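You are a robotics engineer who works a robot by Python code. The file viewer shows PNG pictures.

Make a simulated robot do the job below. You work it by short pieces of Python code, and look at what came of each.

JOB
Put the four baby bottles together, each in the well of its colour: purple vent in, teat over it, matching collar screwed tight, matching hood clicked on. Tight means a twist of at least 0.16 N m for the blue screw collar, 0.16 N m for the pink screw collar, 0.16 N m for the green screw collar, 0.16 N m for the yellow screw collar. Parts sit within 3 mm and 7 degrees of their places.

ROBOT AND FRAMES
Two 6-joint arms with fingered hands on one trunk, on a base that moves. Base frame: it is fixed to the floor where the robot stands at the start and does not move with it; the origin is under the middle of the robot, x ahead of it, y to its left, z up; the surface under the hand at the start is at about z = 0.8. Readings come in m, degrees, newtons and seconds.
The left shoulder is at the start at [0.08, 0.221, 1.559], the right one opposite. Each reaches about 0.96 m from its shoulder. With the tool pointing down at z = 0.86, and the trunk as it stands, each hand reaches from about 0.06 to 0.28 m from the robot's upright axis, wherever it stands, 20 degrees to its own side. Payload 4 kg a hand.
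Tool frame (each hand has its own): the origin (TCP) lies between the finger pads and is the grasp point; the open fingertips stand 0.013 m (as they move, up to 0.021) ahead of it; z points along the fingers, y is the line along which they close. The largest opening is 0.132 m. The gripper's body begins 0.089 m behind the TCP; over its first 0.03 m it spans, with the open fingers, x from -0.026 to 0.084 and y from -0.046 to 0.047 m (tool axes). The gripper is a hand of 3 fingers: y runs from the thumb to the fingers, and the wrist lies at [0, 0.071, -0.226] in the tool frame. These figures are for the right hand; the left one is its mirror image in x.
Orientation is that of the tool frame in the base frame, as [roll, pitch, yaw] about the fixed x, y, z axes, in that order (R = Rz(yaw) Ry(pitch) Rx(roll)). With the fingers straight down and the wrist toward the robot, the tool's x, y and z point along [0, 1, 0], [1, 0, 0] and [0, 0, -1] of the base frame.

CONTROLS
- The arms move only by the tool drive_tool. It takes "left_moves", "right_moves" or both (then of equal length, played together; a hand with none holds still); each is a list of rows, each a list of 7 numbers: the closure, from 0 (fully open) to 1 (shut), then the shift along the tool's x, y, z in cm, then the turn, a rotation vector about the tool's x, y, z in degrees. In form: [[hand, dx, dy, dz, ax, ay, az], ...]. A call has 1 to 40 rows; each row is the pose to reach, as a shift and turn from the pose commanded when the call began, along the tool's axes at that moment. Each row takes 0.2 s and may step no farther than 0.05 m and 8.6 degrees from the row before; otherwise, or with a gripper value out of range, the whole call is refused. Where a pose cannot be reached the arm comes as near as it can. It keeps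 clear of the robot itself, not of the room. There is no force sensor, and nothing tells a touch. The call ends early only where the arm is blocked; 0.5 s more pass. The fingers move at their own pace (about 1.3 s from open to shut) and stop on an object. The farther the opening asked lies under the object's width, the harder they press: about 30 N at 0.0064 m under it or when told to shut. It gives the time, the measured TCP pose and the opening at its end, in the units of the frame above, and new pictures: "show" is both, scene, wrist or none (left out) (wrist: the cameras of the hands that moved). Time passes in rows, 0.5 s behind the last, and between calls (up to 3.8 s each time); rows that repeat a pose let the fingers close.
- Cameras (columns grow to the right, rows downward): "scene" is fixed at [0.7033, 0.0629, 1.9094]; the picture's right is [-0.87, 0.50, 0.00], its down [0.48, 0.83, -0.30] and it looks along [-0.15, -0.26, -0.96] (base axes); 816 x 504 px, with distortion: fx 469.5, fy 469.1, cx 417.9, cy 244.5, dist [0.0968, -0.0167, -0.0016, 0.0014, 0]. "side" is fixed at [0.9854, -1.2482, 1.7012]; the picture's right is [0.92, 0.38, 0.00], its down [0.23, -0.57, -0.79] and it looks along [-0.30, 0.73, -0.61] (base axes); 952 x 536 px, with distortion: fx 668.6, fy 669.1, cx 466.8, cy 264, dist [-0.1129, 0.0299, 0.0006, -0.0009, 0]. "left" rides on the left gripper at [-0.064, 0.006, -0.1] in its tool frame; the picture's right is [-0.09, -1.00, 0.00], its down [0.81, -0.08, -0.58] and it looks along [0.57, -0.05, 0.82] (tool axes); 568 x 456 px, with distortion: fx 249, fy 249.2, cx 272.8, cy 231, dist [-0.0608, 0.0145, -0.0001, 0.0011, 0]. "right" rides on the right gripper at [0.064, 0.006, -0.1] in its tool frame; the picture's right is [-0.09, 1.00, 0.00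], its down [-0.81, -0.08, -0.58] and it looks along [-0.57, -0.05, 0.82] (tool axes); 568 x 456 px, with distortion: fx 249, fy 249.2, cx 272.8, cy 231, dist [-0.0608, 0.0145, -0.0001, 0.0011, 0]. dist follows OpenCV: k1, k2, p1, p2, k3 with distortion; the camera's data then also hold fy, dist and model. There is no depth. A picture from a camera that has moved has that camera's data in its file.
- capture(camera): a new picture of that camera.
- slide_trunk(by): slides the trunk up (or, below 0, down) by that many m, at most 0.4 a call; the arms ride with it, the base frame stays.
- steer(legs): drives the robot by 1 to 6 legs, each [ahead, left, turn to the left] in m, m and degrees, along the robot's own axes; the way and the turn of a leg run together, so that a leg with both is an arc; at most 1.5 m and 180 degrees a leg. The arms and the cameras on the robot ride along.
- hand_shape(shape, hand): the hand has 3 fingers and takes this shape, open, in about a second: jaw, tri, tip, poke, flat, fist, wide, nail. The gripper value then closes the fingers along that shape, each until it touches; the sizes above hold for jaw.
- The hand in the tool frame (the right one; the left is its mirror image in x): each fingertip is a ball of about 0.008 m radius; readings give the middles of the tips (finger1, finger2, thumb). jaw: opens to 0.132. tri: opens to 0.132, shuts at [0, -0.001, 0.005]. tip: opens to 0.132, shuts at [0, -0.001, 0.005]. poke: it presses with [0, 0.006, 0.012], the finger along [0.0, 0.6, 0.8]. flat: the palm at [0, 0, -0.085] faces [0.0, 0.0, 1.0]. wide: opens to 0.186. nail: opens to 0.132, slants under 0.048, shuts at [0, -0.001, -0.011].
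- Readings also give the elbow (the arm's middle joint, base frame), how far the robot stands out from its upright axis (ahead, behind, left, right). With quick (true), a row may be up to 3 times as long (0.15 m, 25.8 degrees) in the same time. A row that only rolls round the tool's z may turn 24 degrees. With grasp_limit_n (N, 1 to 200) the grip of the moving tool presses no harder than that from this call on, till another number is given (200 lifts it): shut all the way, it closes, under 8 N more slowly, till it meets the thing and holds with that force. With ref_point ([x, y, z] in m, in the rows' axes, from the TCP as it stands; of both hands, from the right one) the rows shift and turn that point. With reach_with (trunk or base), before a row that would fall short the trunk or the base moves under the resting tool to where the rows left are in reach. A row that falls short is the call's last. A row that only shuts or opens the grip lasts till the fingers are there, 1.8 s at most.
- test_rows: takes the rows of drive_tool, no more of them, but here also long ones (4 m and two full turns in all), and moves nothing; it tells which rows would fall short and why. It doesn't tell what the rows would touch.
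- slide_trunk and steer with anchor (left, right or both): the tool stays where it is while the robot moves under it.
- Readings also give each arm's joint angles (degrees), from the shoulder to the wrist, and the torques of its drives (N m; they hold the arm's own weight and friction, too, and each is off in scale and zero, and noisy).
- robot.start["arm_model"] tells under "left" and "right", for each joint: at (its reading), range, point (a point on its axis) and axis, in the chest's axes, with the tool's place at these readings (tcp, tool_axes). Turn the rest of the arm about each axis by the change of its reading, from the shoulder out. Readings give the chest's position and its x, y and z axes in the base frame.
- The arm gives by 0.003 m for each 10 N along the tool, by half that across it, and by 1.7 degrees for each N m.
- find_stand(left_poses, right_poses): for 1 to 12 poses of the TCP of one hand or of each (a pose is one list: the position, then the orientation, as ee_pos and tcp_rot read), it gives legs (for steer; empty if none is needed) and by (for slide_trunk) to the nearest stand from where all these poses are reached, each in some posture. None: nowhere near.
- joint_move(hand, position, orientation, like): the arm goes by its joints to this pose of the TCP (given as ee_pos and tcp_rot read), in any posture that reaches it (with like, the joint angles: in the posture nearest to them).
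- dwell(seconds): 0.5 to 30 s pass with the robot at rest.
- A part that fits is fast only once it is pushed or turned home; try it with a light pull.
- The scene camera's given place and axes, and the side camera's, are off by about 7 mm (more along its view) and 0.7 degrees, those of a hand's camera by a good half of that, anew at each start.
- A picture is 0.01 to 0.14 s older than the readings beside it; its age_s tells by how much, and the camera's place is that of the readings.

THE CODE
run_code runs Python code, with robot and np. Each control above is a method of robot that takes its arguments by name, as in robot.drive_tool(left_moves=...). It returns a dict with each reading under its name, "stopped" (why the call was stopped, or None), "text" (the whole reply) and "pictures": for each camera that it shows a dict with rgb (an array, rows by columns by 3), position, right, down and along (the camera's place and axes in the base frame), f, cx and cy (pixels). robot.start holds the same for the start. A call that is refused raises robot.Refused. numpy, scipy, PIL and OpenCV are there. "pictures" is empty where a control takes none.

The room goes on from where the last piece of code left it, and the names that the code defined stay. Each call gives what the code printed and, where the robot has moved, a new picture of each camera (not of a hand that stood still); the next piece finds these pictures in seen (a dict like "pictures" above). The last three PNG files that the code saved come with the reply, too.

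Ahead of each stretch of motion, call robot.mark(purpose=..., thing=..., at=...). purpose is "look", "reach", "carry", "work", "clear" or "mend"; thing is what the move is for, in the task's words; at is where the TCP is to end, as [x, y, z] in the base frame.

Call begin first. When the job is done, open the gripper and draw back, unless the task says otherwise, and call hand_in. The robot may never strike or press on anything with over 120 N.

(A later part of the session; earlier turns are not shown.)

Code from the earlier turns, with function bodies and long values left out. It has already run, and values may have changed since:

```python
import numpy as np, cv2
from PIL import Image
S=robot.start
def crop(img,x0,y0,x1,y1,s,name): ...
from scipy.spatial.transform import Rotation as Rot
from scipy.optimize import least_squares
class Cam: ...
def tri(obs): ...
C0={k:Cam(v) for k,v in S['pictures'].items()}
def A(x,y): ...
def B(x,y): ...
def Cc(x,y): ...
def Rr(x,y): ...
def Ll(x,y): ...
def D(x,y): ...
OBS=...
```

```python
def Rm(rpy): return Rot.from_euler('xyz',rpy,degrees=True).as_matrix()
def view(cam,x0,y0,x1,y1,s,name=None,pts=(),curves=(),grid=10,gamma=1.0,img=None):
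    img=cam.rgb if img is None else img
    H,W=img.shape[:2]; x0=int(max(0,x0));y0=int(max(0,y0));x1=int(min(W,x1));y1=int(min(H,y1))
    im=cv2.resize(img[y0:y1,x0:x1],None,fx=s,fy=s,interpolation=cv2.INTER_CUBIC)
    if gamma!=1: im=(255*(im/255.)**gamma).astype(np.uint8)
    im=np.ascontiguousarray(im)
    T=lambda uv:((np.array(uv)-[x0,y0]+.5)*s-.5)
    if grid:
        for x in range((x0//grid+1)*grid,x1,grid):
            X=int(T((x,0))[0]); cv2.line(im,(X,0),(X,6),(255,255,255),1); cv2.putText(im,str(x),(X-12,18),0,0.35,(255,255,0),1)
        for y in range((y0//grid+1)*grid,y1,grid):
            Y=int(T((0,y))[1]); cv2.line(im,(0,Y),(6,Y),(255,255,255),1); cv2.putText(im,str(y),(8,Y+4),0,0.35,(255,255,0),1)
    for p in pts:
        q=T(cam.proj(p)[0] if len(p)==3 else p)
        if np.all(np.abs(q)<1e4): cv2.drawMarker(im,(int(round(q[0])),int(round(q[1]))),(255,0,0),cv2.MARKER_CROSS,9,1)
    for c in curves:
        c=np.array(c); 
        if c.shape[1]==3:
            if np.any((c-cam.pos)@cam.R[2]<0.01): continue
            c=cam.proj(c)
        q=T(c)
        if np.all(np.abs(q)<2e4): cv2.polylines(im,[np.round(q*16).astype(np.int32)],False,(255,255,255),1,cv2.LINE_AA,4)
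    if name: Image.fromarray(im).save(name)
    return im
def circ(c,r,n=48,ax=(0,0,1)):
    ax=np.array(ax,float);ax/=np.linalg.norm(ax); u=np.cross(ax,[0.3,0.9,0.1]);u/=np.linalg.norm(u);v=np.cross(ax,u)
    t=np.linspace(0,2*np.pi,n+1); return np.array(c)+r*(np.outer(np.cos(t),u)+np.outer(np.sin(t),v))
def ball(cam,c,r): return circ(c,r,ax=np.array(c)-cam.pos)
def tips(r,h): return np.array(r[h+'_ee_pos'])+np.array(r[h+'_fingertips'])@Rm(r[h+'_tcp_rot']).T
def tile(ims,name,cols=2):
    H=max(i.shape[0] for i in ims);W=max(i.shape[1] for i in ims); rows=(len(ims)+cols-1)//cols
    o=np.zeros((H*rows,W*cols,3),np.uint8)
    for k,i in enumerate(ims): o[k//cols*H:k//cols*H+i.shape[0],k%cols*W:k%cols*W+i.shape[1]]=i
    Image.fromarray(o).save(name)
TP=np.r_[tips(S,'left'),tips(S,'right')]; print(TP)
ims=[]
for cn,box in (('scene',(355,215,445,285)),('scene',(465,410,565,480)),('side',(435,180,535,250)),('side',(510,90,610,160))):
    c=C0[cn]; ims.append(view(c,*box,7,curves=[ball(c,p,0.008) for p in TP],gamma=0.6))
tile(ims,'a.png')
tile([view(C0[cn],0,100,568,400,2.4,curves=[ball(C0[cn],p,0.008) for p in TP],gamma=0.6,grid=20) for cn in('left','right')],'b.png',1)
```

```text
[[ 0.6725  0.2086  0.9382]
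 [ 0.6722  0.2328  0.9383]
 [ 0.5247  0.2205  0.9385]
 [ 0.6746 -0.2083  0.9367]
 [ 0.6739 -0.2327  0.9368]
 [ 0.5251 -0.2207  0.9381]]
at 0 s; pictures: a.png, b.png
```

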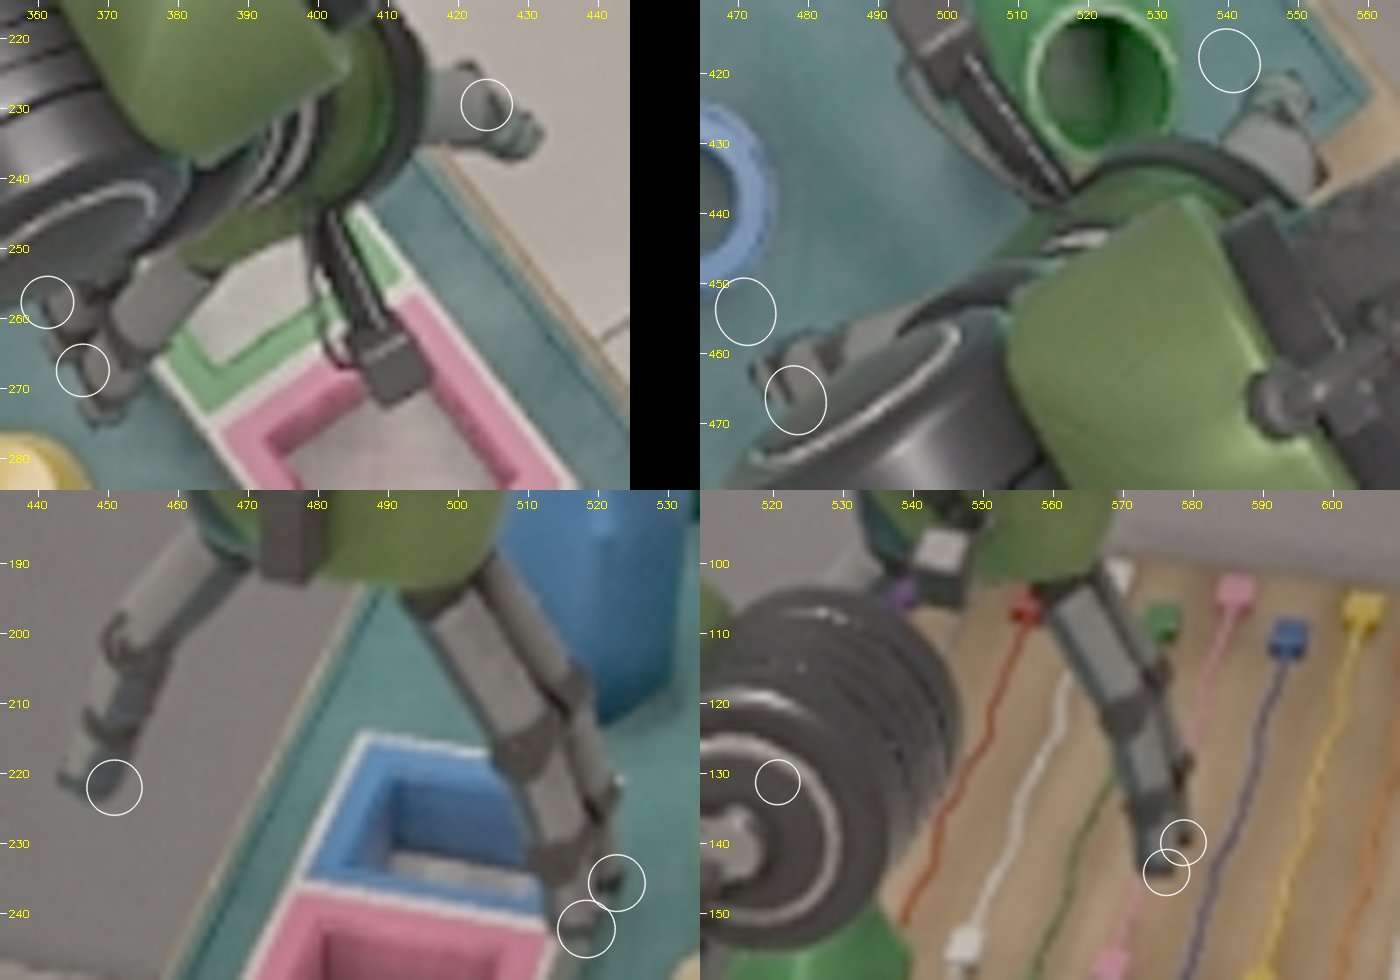

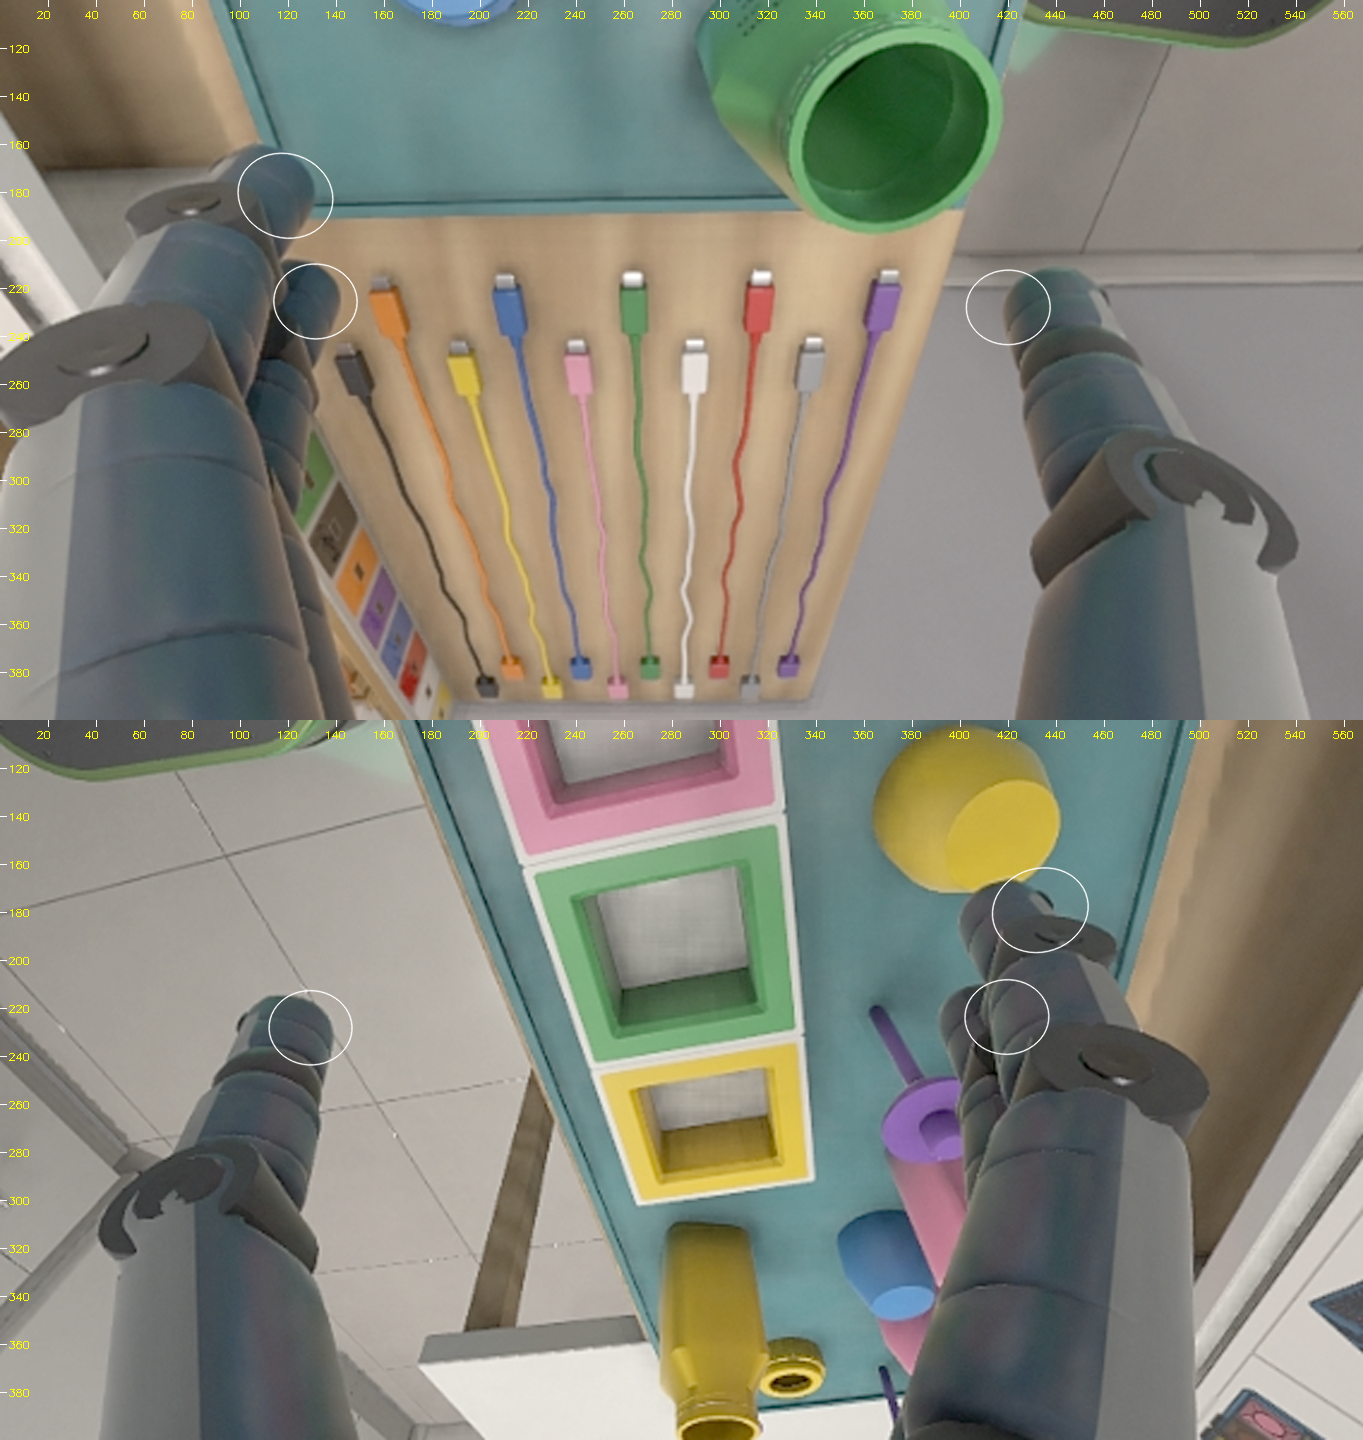

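```python
KNOWN=[('left',TP[0],(111.5,177.5),2.5),('left',TP[1],(124.3,223.5),2.5),('left',TP[2],(436,227.5),2.5),
('right',TP[3],(420,184),2.5),('right',TP[4],(409.5,226),2.5),('right',TP[5],(121.7,230),2.5),
('scene',TP[5],(428,234),1.5),('scene',TP[3],(370,271.5),2),('side',TP[5],(447.7,220),1.2),('side',TP[3],(520,234.5),1.5),('side',TP[4],(515.3,240.5),1.5),('side',TP[0],(574.5,141.5),1.2)]
def BA0(OBS,KNOWN):
    names=[k for k,o in OBS.items() if len(o)>1]
    P0=np.array([tri([(C0[c],uv) for c,uv in OBS[k].items()])[0] for k in names]); cn=list(C0)
    groups=[['hole1','hole2','hole3','hole4','rack_a'],['ventA_disc','ventB_disc','ventC_disc','ventD_disc'],['ventA_foot','ventC_foot'],['teatA_tip','teatC_tip','teatD_tip'],['ycol','pcol','gcol','bcol'],['ybot','pbot','bbot','gbot'],['yhood','bhood','ghood'],[k for k in names if k.startswith('w_')],['tray_nr','tray_fr','tray_nl']]
    def f(x):
        cams={c:C0[c].adj(x[6*i:6*i+6]) for i,c in enumerate(cn)}; P=dict(zip(names,x[24:].reshape(-1,3))); r=[]
        for i,c in enumerate(cn):
            k=1 if c in('scene','side') else 0.6
            r+=list(x[6*i:6*i+6]/(k*np.array([.006,.006,.012,.01,.01,.01])))
        for k in names:
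            for c,uv in OBS[k].items(): r+=list((cams[c].proj(P[k])[0]-uv)/(0.4 if c in('scene','side') else 0.8))
        for c,p,uv,s in KNOWN: r+=list((cams[c].proj(p)[0]-uv)/s)
        for g in groups:
            z=np.array([P[k][2] for k in g]); r+=list((z-z.mean())/0.0005)
        return np.array(r)
    s=least_squares(f,np.r_[np.zeros(24),P0.ravel()],loss='soft_l1',x_scale=0.01)
    x=s.x; cams={c:C0[c].adj(x[6*i:6*i+6]) for i,c in enumerate(cn)}
    return x[:24].reshape(4,6),cams,dict(zip(names,x[24:].reshape(-1,3))),s
d0,C1,P1,s=BA0(OBS,KNOWN)
print(list(C0));print(d0*[1e3,1e3,1e3,57.3,57.3,57.3],s.cost)
for k,p in P1.items(): print(k,p,[(c,np.round(C1[c].proj(p)[0]-uv,1).tolist()) for c,uv in OBS[k].items()])
for c,p,uv,s_ in KNOWN: print(c,np.round(C1[c].proj(p)[0]-uv,1))
```

```text
['scene', 'right', 'left', 'side']
[[-0.5125  0.5819  7.7739 -0.6137  0.3586 -0.3945]
 [ 5.5154 -1.8278 -0.5349  0.1712  0.0527 -0.0855]
 [-2.3207 -0.326   9.9079  0.1518  0.0083  0.1006]
 [ 1.228   3.9653  7.392  -0.0929 -0.1516 -0.1947]] 25.320692424729568
hole1 [ 0.797  -0.6511  0.8829] [('scene', [0.1, -0.1]), ('side', [0.1, 0.0])]
hole2 [ 0.7898 -0.5864  0.8828] [('scene', [0.2, -0.2]), ('side', [0.2, -0.0])]
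hole3 [ 0.7827 -0.5213  0.8829] [('scene', [0.1, 0.0]), ('side', [0.1, 0.1])]
hole4 [ 0.7759 -0.4568  0.8829] [('scene', [0.1, -0.0]), ('side', [0.1, 0.1])]
rack_a [ 0.7912 -0.4197  0.8827] [('scene', [-0.6, 0.1]), ('side', [-0.3, -0.2])]
ventA_disc [ 0.7482 -0.6669  0.8842] [('scene', [-0.1, 0.2]), ('side', [-0.1, 0.0])]
ventB_disc [ 0.6178 -0.5722  0.8843] [('scene', [0.3, -0.0]), ('side', [0.1, 0.2])]
ventC_disc [ 0.7675 -0.3074  0.8841] [('scene', [-0.1, -0.0]), ('side', [-0.0, -0.1])]
ventA_foot [ 0.7484 -0.6684  0.8091] [('scene', [-0.1, -0.2]), ('side', [0.1, -0.1]), ('right', [-0.3, -0.6])]
ventC_foot [ 0.7673 -0.3071  0.8091] [('scene', [-0.1, 0.1]), ('side', [-0.1, -0.0])]
ventD_disc [ 0.6983 -0.3133  0.884 ] [('side', [-0.2, -0.1]), ('right', [0.4, 0.1])]
teatA_tip [ 0.6038 -0.6488  0.8408] [('scene', [0.1, 0.2]), ('side', [-0.0, 0.1])]
teatC_tip [ 0.683  -0.0994  0.8407] [('scene', [0.1, -0.0]), ('side', [0.1, 0.1])]
teatD_tip [ 0.7458 -0.022   0.8405] [('scene', [-0.2, -0.0]), ('side', [-0.1, -0.4])]
ycol [ 0.6684 -0.635   0.8301] [('scene', [0.1, -0.1]), ('side', [0.1, 0.0]), ('right', [-0.3, 0.3])]
pcol [ 0.7446 -0.0983  0.8302] [('scene', [0.2, -0.1]), ('side', [0.1, 0.1])]
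gcol [0.7107 0.0671 0.83  ] [('scene', [-0.1, -0.1]), ('side', [0.1, -0.3])]
bcol [0.6708 0.1732 0.8303] [('scene', [-0.1, -0.2]), ('side', [0.1, 0.2]), ('left', [0.2, 0.3])]
ybot [ 0.6105 -0.4875  0.9186] [('scene', [-0.2, 0.1]), ('side', [0.0, -0.1]), ('right', [-0.4, 0.6])]
pbot [ 0.7425 -0.3939  0.9189] [('scene', [0.3, 0.1]), ('side', [0.1, 0.3])]
bbot [0.5792 0.0718 0.9187] [('scene', [-0.1, 0.1]), ('side', [-0.1, -0.1])]
gbot [0.5579 0.195  0.9187] [('scene', [0.1, 0.1]), ('left', [0.0, -0.1])]
yhood [ 0.7156 -0.2212  0.8542] [('scene', [0.3, 0.1]), ('side', [0.5, 0.0]), ('right', [-0.3, 0.4])]
bhood [ 0.7229 -0.4885  0.854 ] [('scene', [-0.1, -0.5]), ('side', [0.0, -0.2]), ('right', [0.3, -0.3])]
ghood [ 0.6777 -0.0159  0.8542] [('scene', [-0.0, 0.1]), ('side', [-0.1, 0.1])]
w_b_near [ 0.5409 -0.0447  0.8499] [('scene', [0.1, -0.1]), ('side', [0.1, -0.0])]
w_bp_near [ 0.5521 -0.1318  0.8499] [('scene', [-0.0, -0.3]), ('side', [-0.2, -0.0]), ('right', [0.3, -0.3])]
w_pg_near [ 0.5612 -0.2188  0.8497] [('side', [-0.3, -0.5]), ('right', [0.6, 0.0])]
w_pg_far [ 0.6462 -0.2087  0.8503] [('scene', [0.0, 0.2]), ('side', [0.4, 1.5]), ('right', [-0.9, 0.0])]
w_gy_near [ 0.5707 -0.3055  0.8497] [('side', [-0.1, -0.3]), ('right', [0.3, 0.2])]
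w_gy_far [ 0.656  -0.2945  0.8504] [('side', [0.1, 0.8]), ('right', [-0.4, -0.6])]
w_y_near [ 0.5798 -0.3919  0.8498] [('side', [-0.1, -0.1]), ('right', [0.4, 0.1])]
w_y_far [ 0.6661 -0.383   0.8497] [('side', [-0.2, -0.2]), ('right', [0.5, 0.2])]
tray_nr [ 0.5816 -0.7385  0.8115] [('scene', [0.1, -0.0]), ('side', [0.0, 0.0])]
tray_fr [ 0.8588 -0.7081  0.8114] [('scene', [-0.5, 0.3]), ('side', [-0.3, -0.1])]
tray_nl [0.4731 0.2539 0.8115] [('scene', [0.1, -0.0]), ('left', [-0.1, -0.1])]
left [-1.4 -1.1]
left [0.2 0.9]
left [-0.1  0.1]
right [ 0.4 -2. ]
right [-1.6 -0.1]
right [-1.7  0.8]
scene [-0.8  0.1]
scene [-0.7  1.2]
side [0.5 1. ]
side [ 0.4 -0.1]
side [0.8 0.5]
side [-0.6  1.3]
at 0 s; pictures: none, as the robot has not moved
```

```python
def ortho(cam,z,x0,x1,y0,y1,res=0.0005,g=0.02,gamma=0.8):
    # image: up = +x, left = +y
    xs=np.arange(x1,x0,-res); ys=np.arange(y1,y0,-res)
    Y,X=np.meshgrid(ys,xs); P=np.stack([X.ravel(),Y.ravel(),np.full(X.size,z)],1)
    uv=cam.proj(P).astype(np.float32); 
    bad=((P-cam.pos)@cam.R[2])<0.3*np.linalg.norm(P-cam.pos,axis=1); uv[bad]=-10
    uv=uv.reshape(X.shape+(2,))
    im=cv2.remap(cam.rgb,uv[...,0],uv[...,1],cv2.INTER_CUBIC); im=np.ascontiguousarray((255*(im/255.)**gamma).astype(np.uint8))
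    if g:
        for x in np.arange(np.ceil(x0/g)*g,x1,g):
            r=int(round((x1-x)/res)); cv2.line(im,(0,r),(6,r),(255,255,255),1); cv2.putText(im,'%.2f'%x,(8,r+4),0,0.35,(255,255,0),1)
        for y in np.arange(np.ceil(y0/g)*g,y1,g):
            c=int(round((y1-y)/res)); cv2.line(im,(c,0),(c,6),(255,255,255),1); cv2.putText(im,'%.2f'%y,(c-14,18),0,0.33,(255,255,0),1)
    return im
Image.fromarray(ortho(C1['scene'],0.81,0.2,1.15,-0.95,0.45,res=0.001,g=0.05)).save('a.png')
tile([ortho(C1['left'],0.9187,0.52,0.60,0.155,0.235,res=0.00015,g=0.01),ortho(C1['left'],0.830,0.63,0.71,0.135,0.215,res=0.00015,g=0.01),
      ortho(C1['right'],0.85,0.545,0.665,-0.235,-0.115,res=0.000225,g=0.01),ortho(C1['right'],0.854,0.675,0.755,-0.26,-0.18,res=0.00015,g=0.01)],'b.png')
tile([ortho(C1['scene'],0.883,0.66,0.9,-0.72,-0.36,res=0.0004),ortho(C1['side'],0.883,0.66,0.9,-0.72,-0.36,res=0.0004)],'c.png',1)
```

```text
at 0 s; pictures: a.png, b.png, c.png
```

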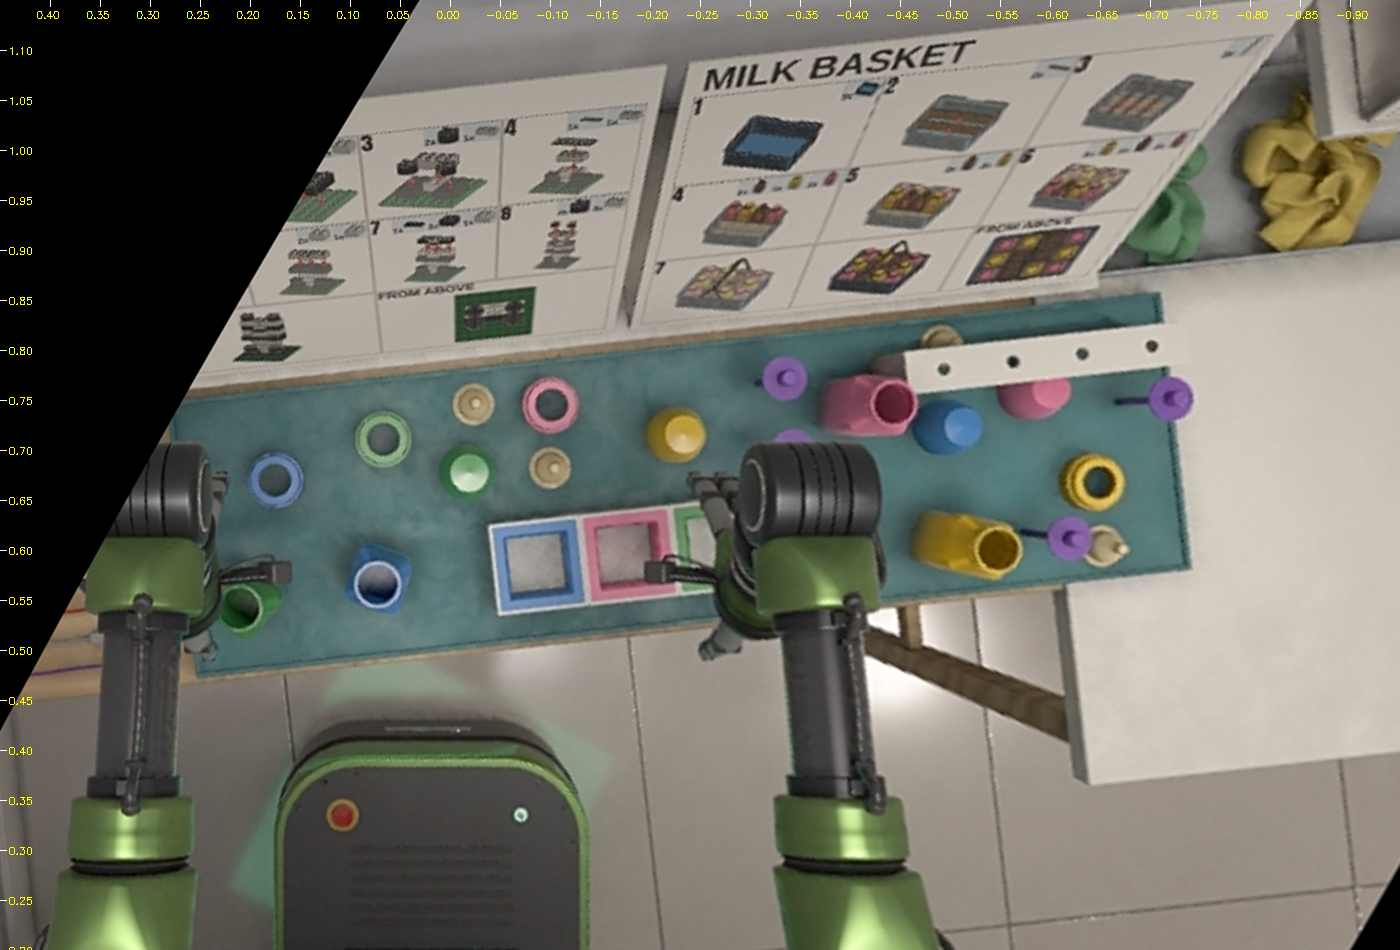

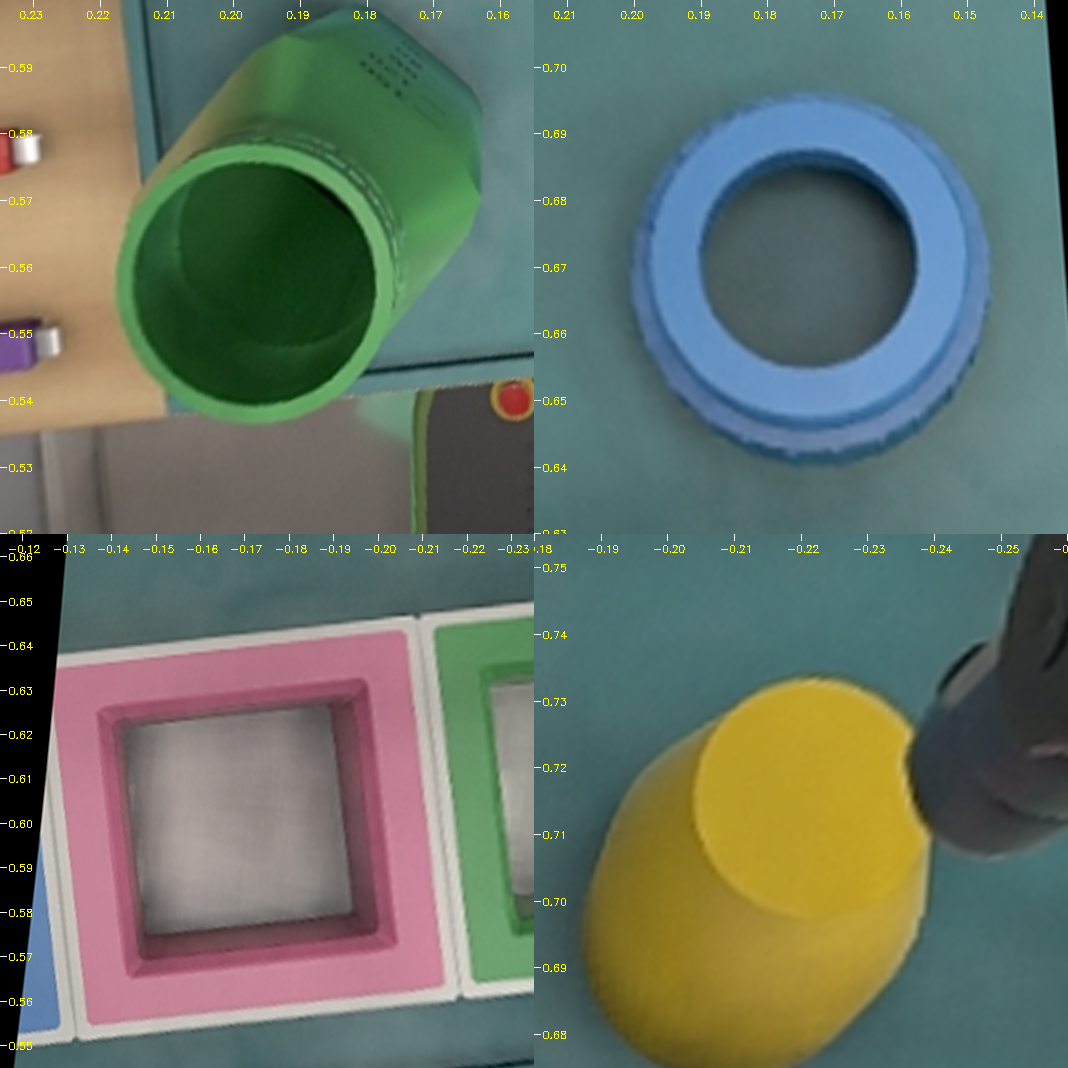

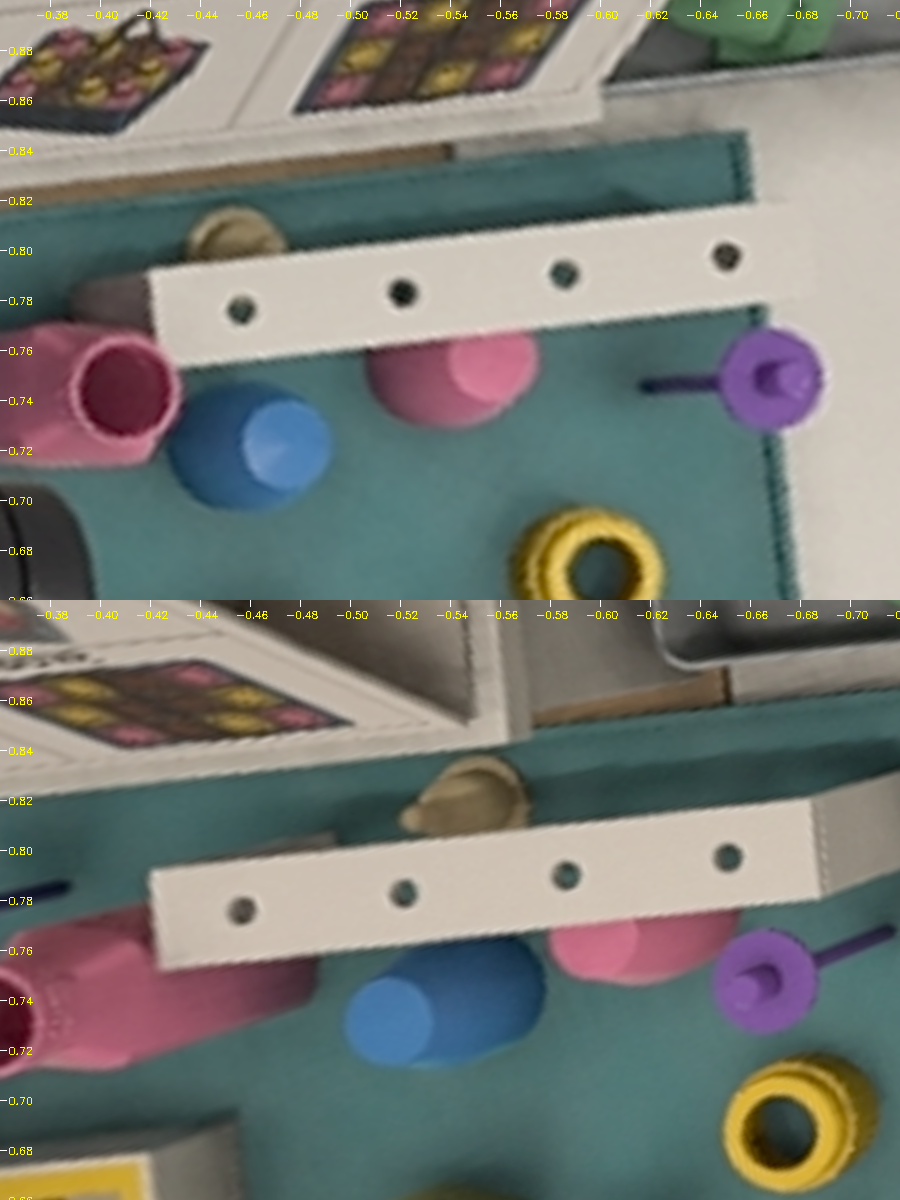

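```python
AM=S['arm_model']
def fk_chest(h,q,frames=False):
    m=AM[h]; T=np.eye(4); out=[]
    for i in range(7):
        a=np.array(m['axis'][i],float); p=np.array(m['point'][i],float)
        out.append((T[:3,:3]@p+T[:3,3],T[:3,:3]@a))
        if i==2: continue
        a/=np.linalg.norm(a); th=np.radians(q[i]-m['at'][i])
        Kx=np.array([[0,-a[2],a[1]],[a[2],0,-a[0]],[-a[1],a[0],0]]); R=np.eye(3)+np.sin(th)*Kx+(1-np.cos(th))*Kx@Kx
        M=np.eye(4); M[:3,:3]=R; M[:3,3]=p-R@p; T=T@M
    E=np.eye(4); u,_,vt=np.linalg.svd(np.array(m['tool_axes'],float).T); E[:3,:3]=u@vt; E[:3,3]=m['tcp']
    return (T@E,out) if frames else T@E
def chestT(x,y,hd,dz=0):
    T=np.eye(4); Rz=Rot.from_euler('z',hd,degrees=True).as_matrix(); T[:3,:3]=Rz@Rot.from_euler('y',0.0036).as_matrix(); T[:3,3]=np.array([x,y,1.5581+dz-0.003])+Rz@[0.0067,0,0]; return T
IDX=[0,1,3,4,5,6]
def ik(h,Tch,p,R,q0,it=40):
    q=np.array(q0,float); Tl=np.linalg.inv(Tch); pl=Tl[:3,:3]@p+Tl[:3,3]; Rl=Tl[:3,:3]@R
    for _ in range(it):
        T,fr=fk_chest(h,q,True); e=np.r_[pl-T[:3,3],Rot.from_matrix(Rl@T[:3,:3].T).as_rotvec()*0.3]
        if np.linalg.norm(e)<1e-5: break
        J=np.array([np.r_[np.cross(fr[i][1],T[:3,3]-fr[i][0]),fr[i][1]*0.3] for i in IDX]).T
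        dq=J.T@np.linalg.solve(J@J.T+1e-5*np.eye(6),e); dq*=min(1,0.3/np.abs(dq).max()); q[IDX]+=np.degrees(dq); q[3]=max(q[3],1.0)
    rg=np.array(AM[h]['range']); mg=np.minimum(q-rg[:,0],rg[:,1]-q)[IDX]
    return q,np.linalg.norm(e),mg.min()
def Rd(psi,tilt=0,tdir=0):
    # tool down, tool y along heading psi; tool leaned so that its back end goes toward heading tdir
    R=Rot.from_euler('z',psi,degrees=True).as_matrix()@np.array([[0,1,0],[1,0,0],[0,0,-1.]]).T
    t=np.radians(tdir); return Rot.from_rotvec(np.radians(tilt)*np.array([-np.sin(t),np.cos(t),0])).as_matrix()@R
print(chestT(0,0,0)@fk_chest('right',S['right_joint angles']))
def psirange(h,Tch,p,m=3):
    out=[]
    for sg in(1,-1):
        q=np.array([0,20,0,70,-40*sg*(1 if h=='right' else -1),-90,0.]); 
        ok=[]
        q=ik(h,Tch,p,Rd(90*sg),[0,20,0,70,0,-90,0],80)[0]; qm=q
        for rng in(range(90,-1,-10),range(100,221,10)):
            q=qm
            for a in rng:
                q2,e,mg=ik(h,Tch,p,Rd(a*sg),q,15)
                if e<1e-3: q=q2
                if e<1e-3 and mg>m and q2[3]>24: ok.append(a*sg)
        out.append((min(ok),max(ok)) if ok else None)
    return out
# boards
for nm,a,b in(('milk_br',A(137,437),D(1045,595)),):
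    print(nm,tri([(C1['scene'],a),(C1['side'],b)]))
print('teatB',C1['side'].onz(D(988,478),0.8407))
view(C1['scene'],60,140,340,400,4.2,'a.png',grid=20);view(C1['side'],530,30,800,440,3,'b.png',grid=20);
```

```text
[[-0.      1.      0.0017  0.5978]
 [ 1.      0.     -0.0001 -0.2208]
 [-0.0001  0.0017 -1.      0.9402]
 [ 0.      0.      0.      1.    ]]
milk_br (array([ 0.848 , -0.5833,  0.9045]), [[-0.0, 0.0], [-0.0, -0.0]])
teatB [[ 0.8039 -0.4878  0.8407]]
at 0 s; pictures: a.png, b.png
```

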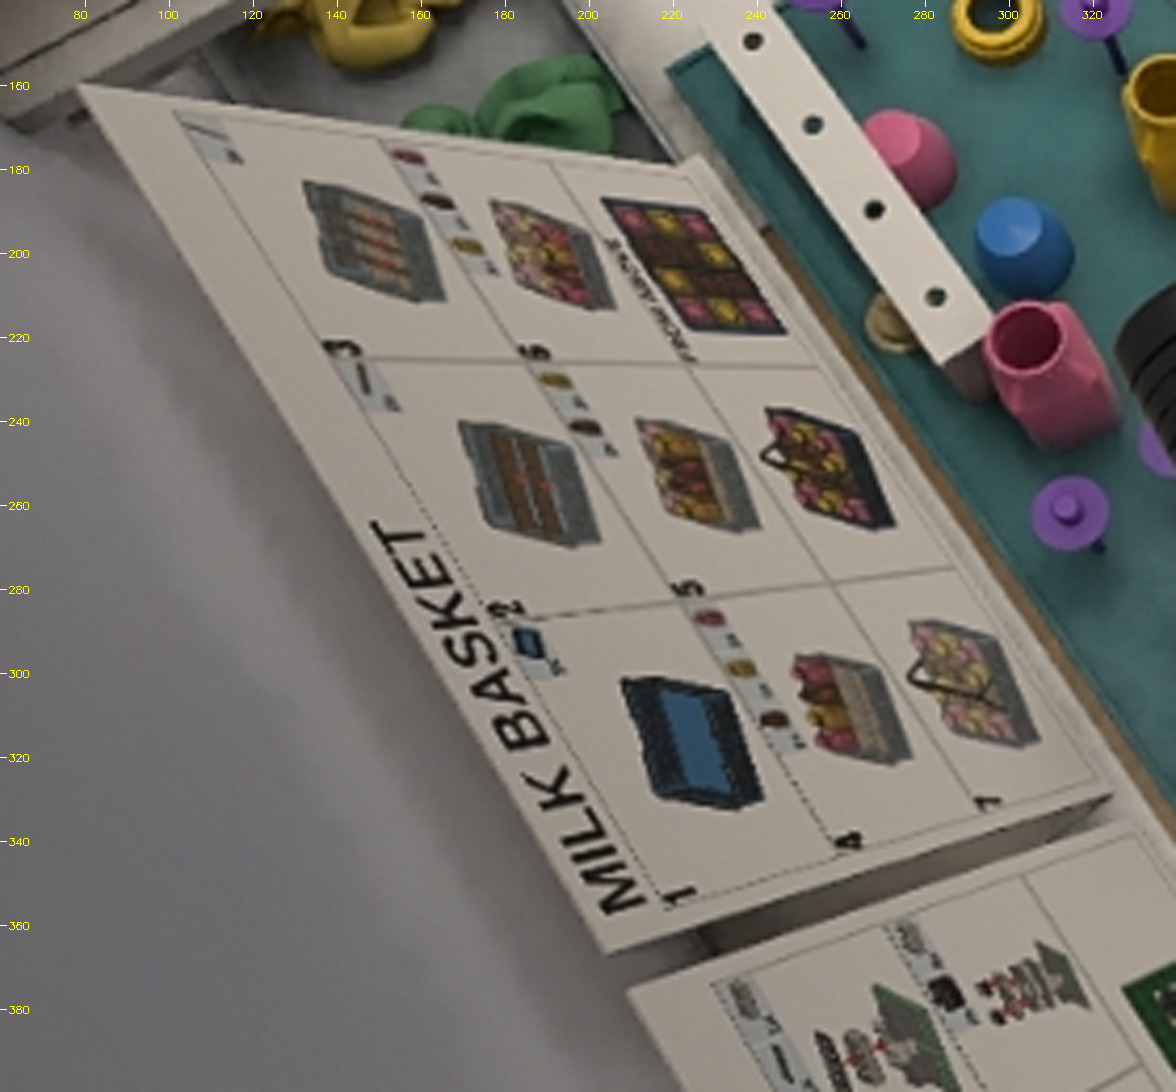

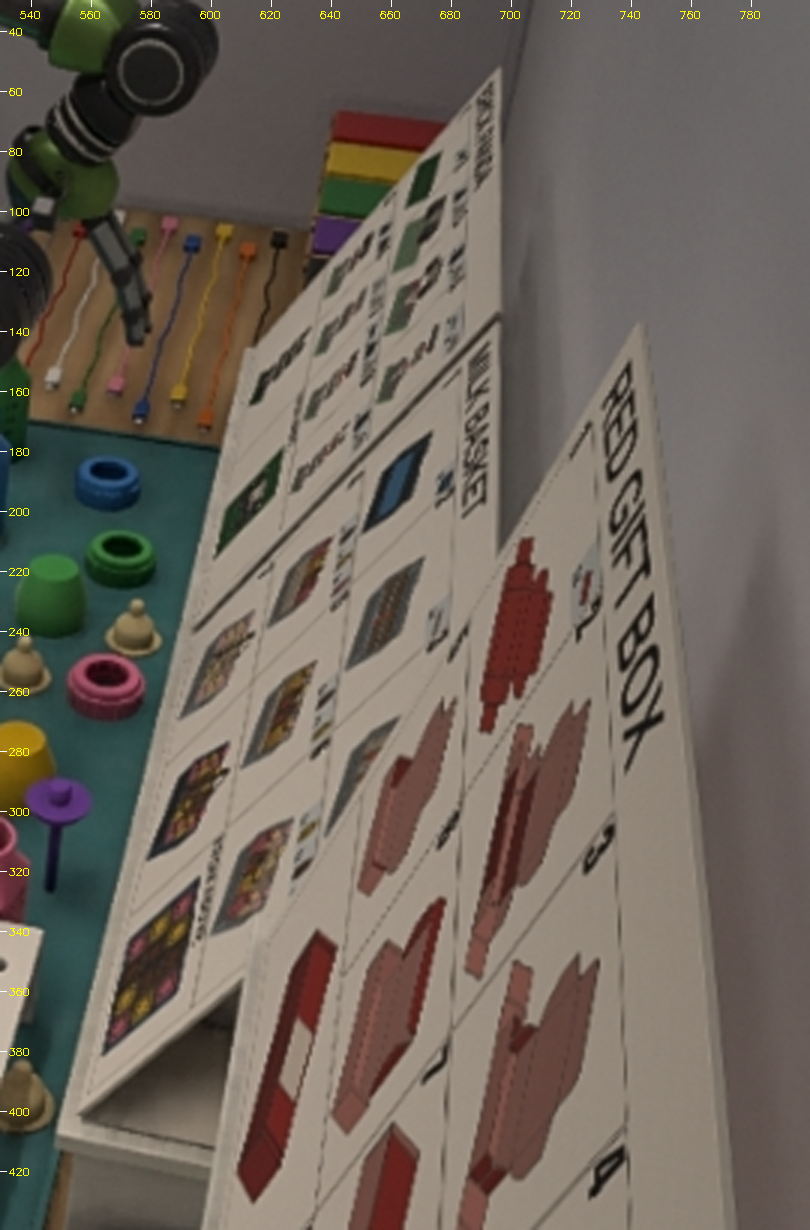

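```python
TH=6.24
ct,st=np.cos(np.radians(TH)),np.sin(np.radians(TH))
U=np.array([ct,st,0]);V=np.array([-st,ct,0]);Z=np.array([0,0,1.])
uv=lambda p:np.array([np.dot(p[:2],U[:2]),np.dot(p[:2],V[:2])])
WELL={'pink':np.array([0.599,-0.171,0.85])}
WELL['blue']=WELL['pink']+0.0875*V;WELL['green']=WELL['pink']-0.0875*V;WELL['yellow']=WELL['pink']-0.175*V
P1['teatB_tip']=np.array([0.8039,-0.4878,0.8407]); P1['phood']=C1['scene'].onz(A(363,414),0.854)[0]
for k in ['gbot','bbot','pbot','ybot','ventA_disc','ventB_disc','ventC_disc','ventD_disc','teatA_tip','teatB_tip','teatC_tip','teatD_tip','ycol','pcol','gcol','bcol','yhood','bhood','ghood','phood','hole1','hole4','rack_a']: print(k,P1[k],uv(P1[k]))
print({k:uv(w) for k,w in WELL.items()}, uv(np.array([0.848,-0.5833])))
picks=[('left','gbot',0.912),('left','bbot',0.912),('right','pbot',0.912),('right','ybot',0.912),('right','ventA_disc',0.897),('right','ventB_disc',0.897),('right','ventC_disc',0.897),('right','teatA_tip',0.825),('left','teatD_tip',0.825),('left','pcol',0.823),('left','gcol',0.823),('left','bcol',0.823),('right','ycol',0.823),('right','bhood',0.825),('left','yhood',0.825)]
def stand(ur,vr,dz): 
    p=ur*U+vr*V; return chestT(p[0],p[1],TH,dz)
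for ur,vr,dz in((0.20,-0.28,0.0),(0.16,-0.28,-0.05),(0.10,-0.28,-0.15),(0.04,-0.28,-0.2),(0.04,-0.28,0.028)):
    T=stand(ur,vr,dz); print('---',ur,vr,dz)
    o=[]
    for h,k,z in picks:
        sg=1 if h=='right' else -1
        q,e,mg=ik(h,T,np.r_[P1[k][:2],z],Rd(TH+sg*100),[0,20,0,70,0,-90,0],60); o.append('%s:%s'%(k[:5],'%d/%d'%(q[3],mg) if e<1e-3 else 'X'))
    print(' '.join(o))
    for h,w in(('left','blue'),('left','pink'),('left','green'),('right','yellow')):
        print(h,w,psirange(h,T,np.r_[WELL[w][:2],0.925]),psirange(h,T,np.r_[WELL[w][:2],1.04]))
```

```text
gbot [0.5579 0.195  0.9187] [0.5758 0.1333]
bbot [0.5792 0.0718 0.9187] [0.5836 0.0084]
pbot [ 0.7425 -0.3939  0.9189] [ 0.6953 -0.4723]
ybot [ 0.6105 -0.4875  0.9186] [ 0.5539 -0.5509]
ventA_disc [ 0.7482 -0.6669  0.8842] [ 0.6713 -0.7443]
ventB_disc [ 0.6178 -0.5722  0.8843] [ 0.5519 -0.636 ]
ventC_disc [ 0.7675 -0.3074  0.8841] [ 0.7296 -0.389 ]
ventD_disc [ 0.6983 -0.3133  0.884 ] [ 0.6601 -0.3873]
teatA_tip [ 0.6038 -0.6488  0.8408] [ 0.5297 -0.7106]
teatB_tip [ 0.8039 -0.4878  0.8407] [ 0.7461 -0.5723]
teatC_tip [ 0.683  -0.0994  0.8407] [ 0.6681 -0.1731]
teatD_tip [ 0.7458 -0.022   0.8405] [ 0.7389 -0.103 ]
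ycol [ 0.6684 -0.635   0.8301] [ 0.5954 -0.7039]
pcol [ 0.7446 -0.0983  0.8302] [ 0.7295 -0.1787]
gcol [0.7107 0.0671 0.83  ] [ 0.7138 -0.0105]
bcol [0.6708 0.1732 0.8303] [0.6857 0.0993]
yhood [ 0.7156 -0.2212  0.8542] [ 0.6874 -0.2977]
bhood [ 0.7229 -0.4885  0.854 ] [ 0.6656 -0.5641]
ghood [ 0.6777 -0.0159  0.8542] [ 0.6719 -0.0895]
phood [ 0.7564 -0.5736  0.854 ] [ 0.6895 -0.6525]
hole1 [ 0.797  -0.6511  0.8829] [ 0.7215 -0.7339]
hole4 [ 0.7759 -0.4568  0.8829] [ 0.7217 -0.5384]
rack_a [ 0.7912 -0.4197  0.8827] [ 0.7409 -0.5032]
{'pink': array([ 0.5769, -0.2351]), 'blue': array([ 0.5769, -0.1476]), 'green': array([ 0.5769, -0.3226]), 'yellow': array([ 0.5769, -0.4101])} [ 0.7796 -0.672 ]
--- 0.2 -0.28 0.0
gbot:100/46 bbot:102/31 pbot:82/23 ybot:106/30 ventA:79/50 ventB:102/43 ventC:66/22 teatA:86/53 teatD:49/38 pcol:43/35 gcol:60/43 bcol:64/53 ycol:78/58 bhood:71/43 yhood:31/29
left blue [(60, 160), (-180, -80)] [(90, 160), (-180, -110)]
left pink [(50, 140), (-190, -100)] [(70, 140), (-190, -120)]
left green [(30, 130), (-200, -100)] [(60, 130), (-200, -130)]
right yellow [(100, 190), (-150, -50)] [(120, 190), (-140, -80)]
--- 0.16 -0.28 -0.05
gbot:103/37 bbot:105/25 pbot:84/19 ybot:109/23 ventA:81/43 ventB:106/35 ventC:67/19 teatA:92/53 teatD:53/33 pcol:47/30 gcol:63/38 bcol:68/46 ycol:83/50 bhood:75/37 yhood:39/24
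left blue [(70, 160), (-180, -90)] [(100, 160), (-170, -120)]
left pink [(60, 150), (-190, -100)] [(80, 140), (-190, -130)]
left green [(50, 130), (-200, -110)] [(70, 130), (-200, -130)]
right yellow [(100, 190), (-150, -60)] [(130, 190), (-140, -90)]
--- 0.1 -0.28 -0.15
gbot:108/23 bbot:110/12 pbot:85/10 ybot:115/10 ventA:84/31 ventB:112/20 ventC:69/11 teatA:102/37 teatD:59/24 pcol:54/21 gcol:69/28 bcol:75/34 ycol:91/36 bhood:82/26 yhood:50/15
left blue [(90, 160), (-170, -110)] [(120, 160), (-170, -130)]
left pink [(80, 150), (-180, -120)] [(110, 140), (-180, -140)]
left green [(70, 140), (-190, -120)] [(90, 130), (-190, -150)]
right yellow [(120, 180), (-150, -80)] [(150, 180), (-140, -110)]
--- 0.04 -0.28 -0.2
gbot:102/17 bbot:104/8 pbot:76/10 ybot:110/6 ventA:76/28 ventB:108/14 ventC:57/13 teatA:100/29 teatD:47/25 pcol:41/23 gcol:60/26 bcol:67/31 ycol:87/30 bhood:75/23 yhood:37/17
left blue [(100, 160), (-170, -110)] [(130, 150), (-160, -140)]
left pink [(90, 150), (-180, -120)] [(120, 150), (-180, -150)]
left green [(70, 140), (-190, -120)] [(100, 140), (-180, -150)]
right yellow [(120, 180), (-150, -90)] [(150, 180), (-140, -120)]
--- 0.04 -0.28 0.028
gbot:67/48 bbot:69/37 pbot:X ybot:75/34 ventA:X ventB:71/44 ventC:X teatA:51/49 teatD:X pcol:X gcol:X bcol:X ycol:20/18 bhood:X yhood:X
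left blue [(30, 160), (-170, -40)] [(80, 160), (-170, -90)]
left pink [(0, 150), (-180, 0)] [(60, 150), (-180, -90)]
left green [(30, 140), (-190, -80)] [(50, 140), (-190, -100)]
right yellow [(60, 190), (-150, -20)] [(100, 180), (-150, -70)]
at 0 s; pictures: none, as the robot has not moved
```

```python
R0=np.array([[0,1,0],[1,0,0],[0,0,-1.]]).T
def sT(s):
    T=np.eye(4); T[:3,:3]=Rot.from_rotvec(np.radians([s[4],s[5],0])).as_matrix()@Rot.from_euler('z',s[3],degrees=True).as_matrix()@R0; T[:3,3]=s[:3]; return T
def Ts(T,near=0,c=0):
    zb=-T[:3,2]; ax=np.cross(Z,zb); n=np.linalg.norm(ax); l=ax/n*np.arctan2(n,zb[2]) if n>1e-9 else np.zeros(3)
    R=Rot.from_rotvec(-l).as_matrix()@T[:3,:3]; psi=np.degrees(np.arctan2(R[1,1],R[0,1])); psi+=360*np.round((near-psi)/360)
    return np.r_[T[:3,3],psi,np.degrees(l[:2]),c]
def meas(r,h):
    T=np.eye(4); T[:3,:3]=Rm(r[h+'_tcp_rot']); T[:3,3]=r[h+'_ee_pos']; return T
CMD={'left':np.array([0.5995,0.2208,0.9424,0,0,0,0.]),'right':np.array([0.5995,-0.2208,0.9422,0,0,0,0.])}
LAST=S; LOG=[]
def W(p,psi,c,lean=(0,0),v=0.04,r=0.03,w=8.0): return dict(s=np.r_[p,psi,lean,c],v=v,r=r,w=w)
def plan(s0,wps,acc=0.35,vc=0.2):
    # blended path; returns the states of the rows
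    P=[np.array(s0,float)]+[w['s'] for w in wps]; n=len(wps)
    cost=lambda d,w:max(np.linalg.norm(d[:3])/w['v'],np.linalg.norm(d[3:6])/w['w'],abs(d[6])/vc,1e-9)
    pts=[P[0]];seg=[0]
    def line(a,b,i):
        for t in np.linspace(0,1,41)[1:]: pts.append(a+(b-a)*t); seg.append(i)
    cur=P[0]
    for i in range(n):
        if i<n-1 and wps[i]['r']>0:
            l0=np.linalg.norm((P[i+1]-P[i])[:3])+1e-9; l1=np.linalg.norm((P[i+2]-P[i+1])[:3])+1e-9
            f0=min(wps[i]['r']/l0,0.5); f1=min(wps[i]['r']/l1,0.5)
            a=P[i+1]+(P[i]-P[i+1])*f0; b=P[i+1]+(P[i+2]-P[i+1])*f1; line(cur,a,i)
            for t in np.linspace(0,1,41)[1:]: pts.append((1-t)**2*a+2*t*(1-t)*P[i+1]+t*t*b); seg.append(i if t<0.5 else i+1)
            cur=b
        else: line(cur,P[i+1],i); cur=P[i+1]
    pts=np.array(pts); d=np.diff(pts,axis=0)
    dt=np.array([cost(d[k],wps[seg[k+1]]) for k in range(len(d))])
    ds=np.array([cost(d[k],dict(v=0.04,w=8.0)) for k in range(len(d))])
    vmax=np.minimum(ds/dt,1.2); v=vmax.copy(); pv=0.12
    for k in range(len(v)): v[k]=pv=min(v[k],np.sqrt(pv*pv+2*acc*ds[k]))
    pv=0.08
    for k in range(len(v))[::-1]: v[k]=pv=min(v[k],np.sqrt(pv*pv+2*acc*ds[k]))
    t=np.r_[0,np.cumsum(ds/v)]; N=max(1,int(np.ceil(t[-1]))); ts=np.linspace(0,t[-1],N+1)[1:]
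    return np.stack([np.interp(ts,t,pts[:,j]) for j in range(7)],1)
def rows_of(s0,st):
    T0=sT(s0); out=[]
    for s in st:
        D_=np.linalg.inv(T0)@sT(s); out.append([float(np.clip(s[6],0,1))]+(D_[:3,3]*100).tolist()+np.degrees(Rot.from_matrix(D_[:3,:3]).as_rotvec()).tolist())
    return out
def chest_now(r=None):
    r=r or LAST; T=np.eye(4); u,_,vt=np.linalg.svd(np.array(r['chest axes']).T); T[:3,:3]=u@vt; T[:3,3]=r['chest position']; return T
def check(h,st,Tch=None,q0=None,verbose=False):
    Tch=chest_now() if Tch is None else Tch; q=np.array(LAST[h+'_joint angles'] if q0 is None else q0); Q=[];E=[];M=[]
    for s in st:
        T=sT(s); q,e,m=ik(h,Tch,T[:3,3],T[:3,:3],q,25); Q.append(q);E.append(e);M.append(m)
        if verbose: print(np.round(s,3),np.round(q),round(e,4),round(m))
    Q=np.array(Q); print(h,'rows',len(st),'ikerr %.4f'%max(E),'min margin %.1f at %d'%(min(M),int(np.argmin(M))),'min j4 %.0f'%Q[:,3].min(),'max dq %.0f'%(np.abs(np.diff(Q,axis=0)).max() if len(Q)>1 else 0),'end',np.round(Q[-1]))
    return Q
def report(r,hs):
    for h in hs:
        m=Ts(meas(r,h),CMD[h][3]); d=m-CMD[h]
        print(h,'t %.1f'%r['time'],'meas',np.round(m[:3],4),'psi %.1f'%m[3],'err mm',np.round(d[:3]*1e3,1),'deg',np.round(d[3:6],2),'gap',r[h+'_finger_gap'],'q',r[h+'_joint angles'],'tq',r[h+'_joint torques'])
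    if r.get('stopped'): print('STOPPED',r['stopped'],r['text'][:600])
def pad(a,n): return np.r_[a,np.repeat(a[-1:],n-len(a),0)]
def go(left=None,right=None,test=False,**kw):
    global LAST
    sts={h:np.array(s) for h,s in(('left',left),('right',right)) if s is not None}; n=max(len(s) for s in sts.values())
    a={h+'_moves':rows_of(CMD[h],pad(s,n)) for h,s in sts.items()}
    if test: t=robot.test_rows(**a); print(t['text'][:700]); return t
    r=robot.drive_tool(**a,**kw)
    for h,s in sts.items(): CMD[h]=s[-1].copy()
    LAST=r; LOG.append((r,{h:CMD[h].copy() for h in CMD})); report(r,sts); return r
def sq(c,a,rc,yaw,z,n=5):
    o=[]
    for k in range(4):
        cx,cy=(a-rc)*np.array([[1,1],[-1,1],[-1,-1],[1,-1]][k])
        for t in np.linspace(0,np.pi/2,n)+k*np.pi/2: o.append([cx+rc*np.cos(t),cy+rc*np.sin(t)])
    o=np.array(o+o[:1]); y=np.radians(yaw); o=o@np.array([[np.cos(y),np.sin(y)],[-np.sin(y),np.cos(y)]])
    return np.c_[o+np.array(c[:2]),np.full(len(o),z)]
ims=[]
for k in('gbot','bbot','pbot','ybot'):
    p=P1[k]; ims.append(ortho(C1['scene'],0.888,p[0]-.05,p[0]+.05,p[1]-.05,p[1]+.05,res=0.0003,g=0,gamma=0.7))
for k,c in(('gbot','left'),('bbot','side'),('pbot','side'),('ybot','side')):
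    p=P1[k]; ims.append(ortho(C1[c],0.888,p[0]-.05,p[0]+.05,p[1]-.05,p[1]+.05,res=0.0003,g=0,gamma=0.7))
tile(ims,'a.png',4)
```

```text
at 0 s; pictures: a.png
```

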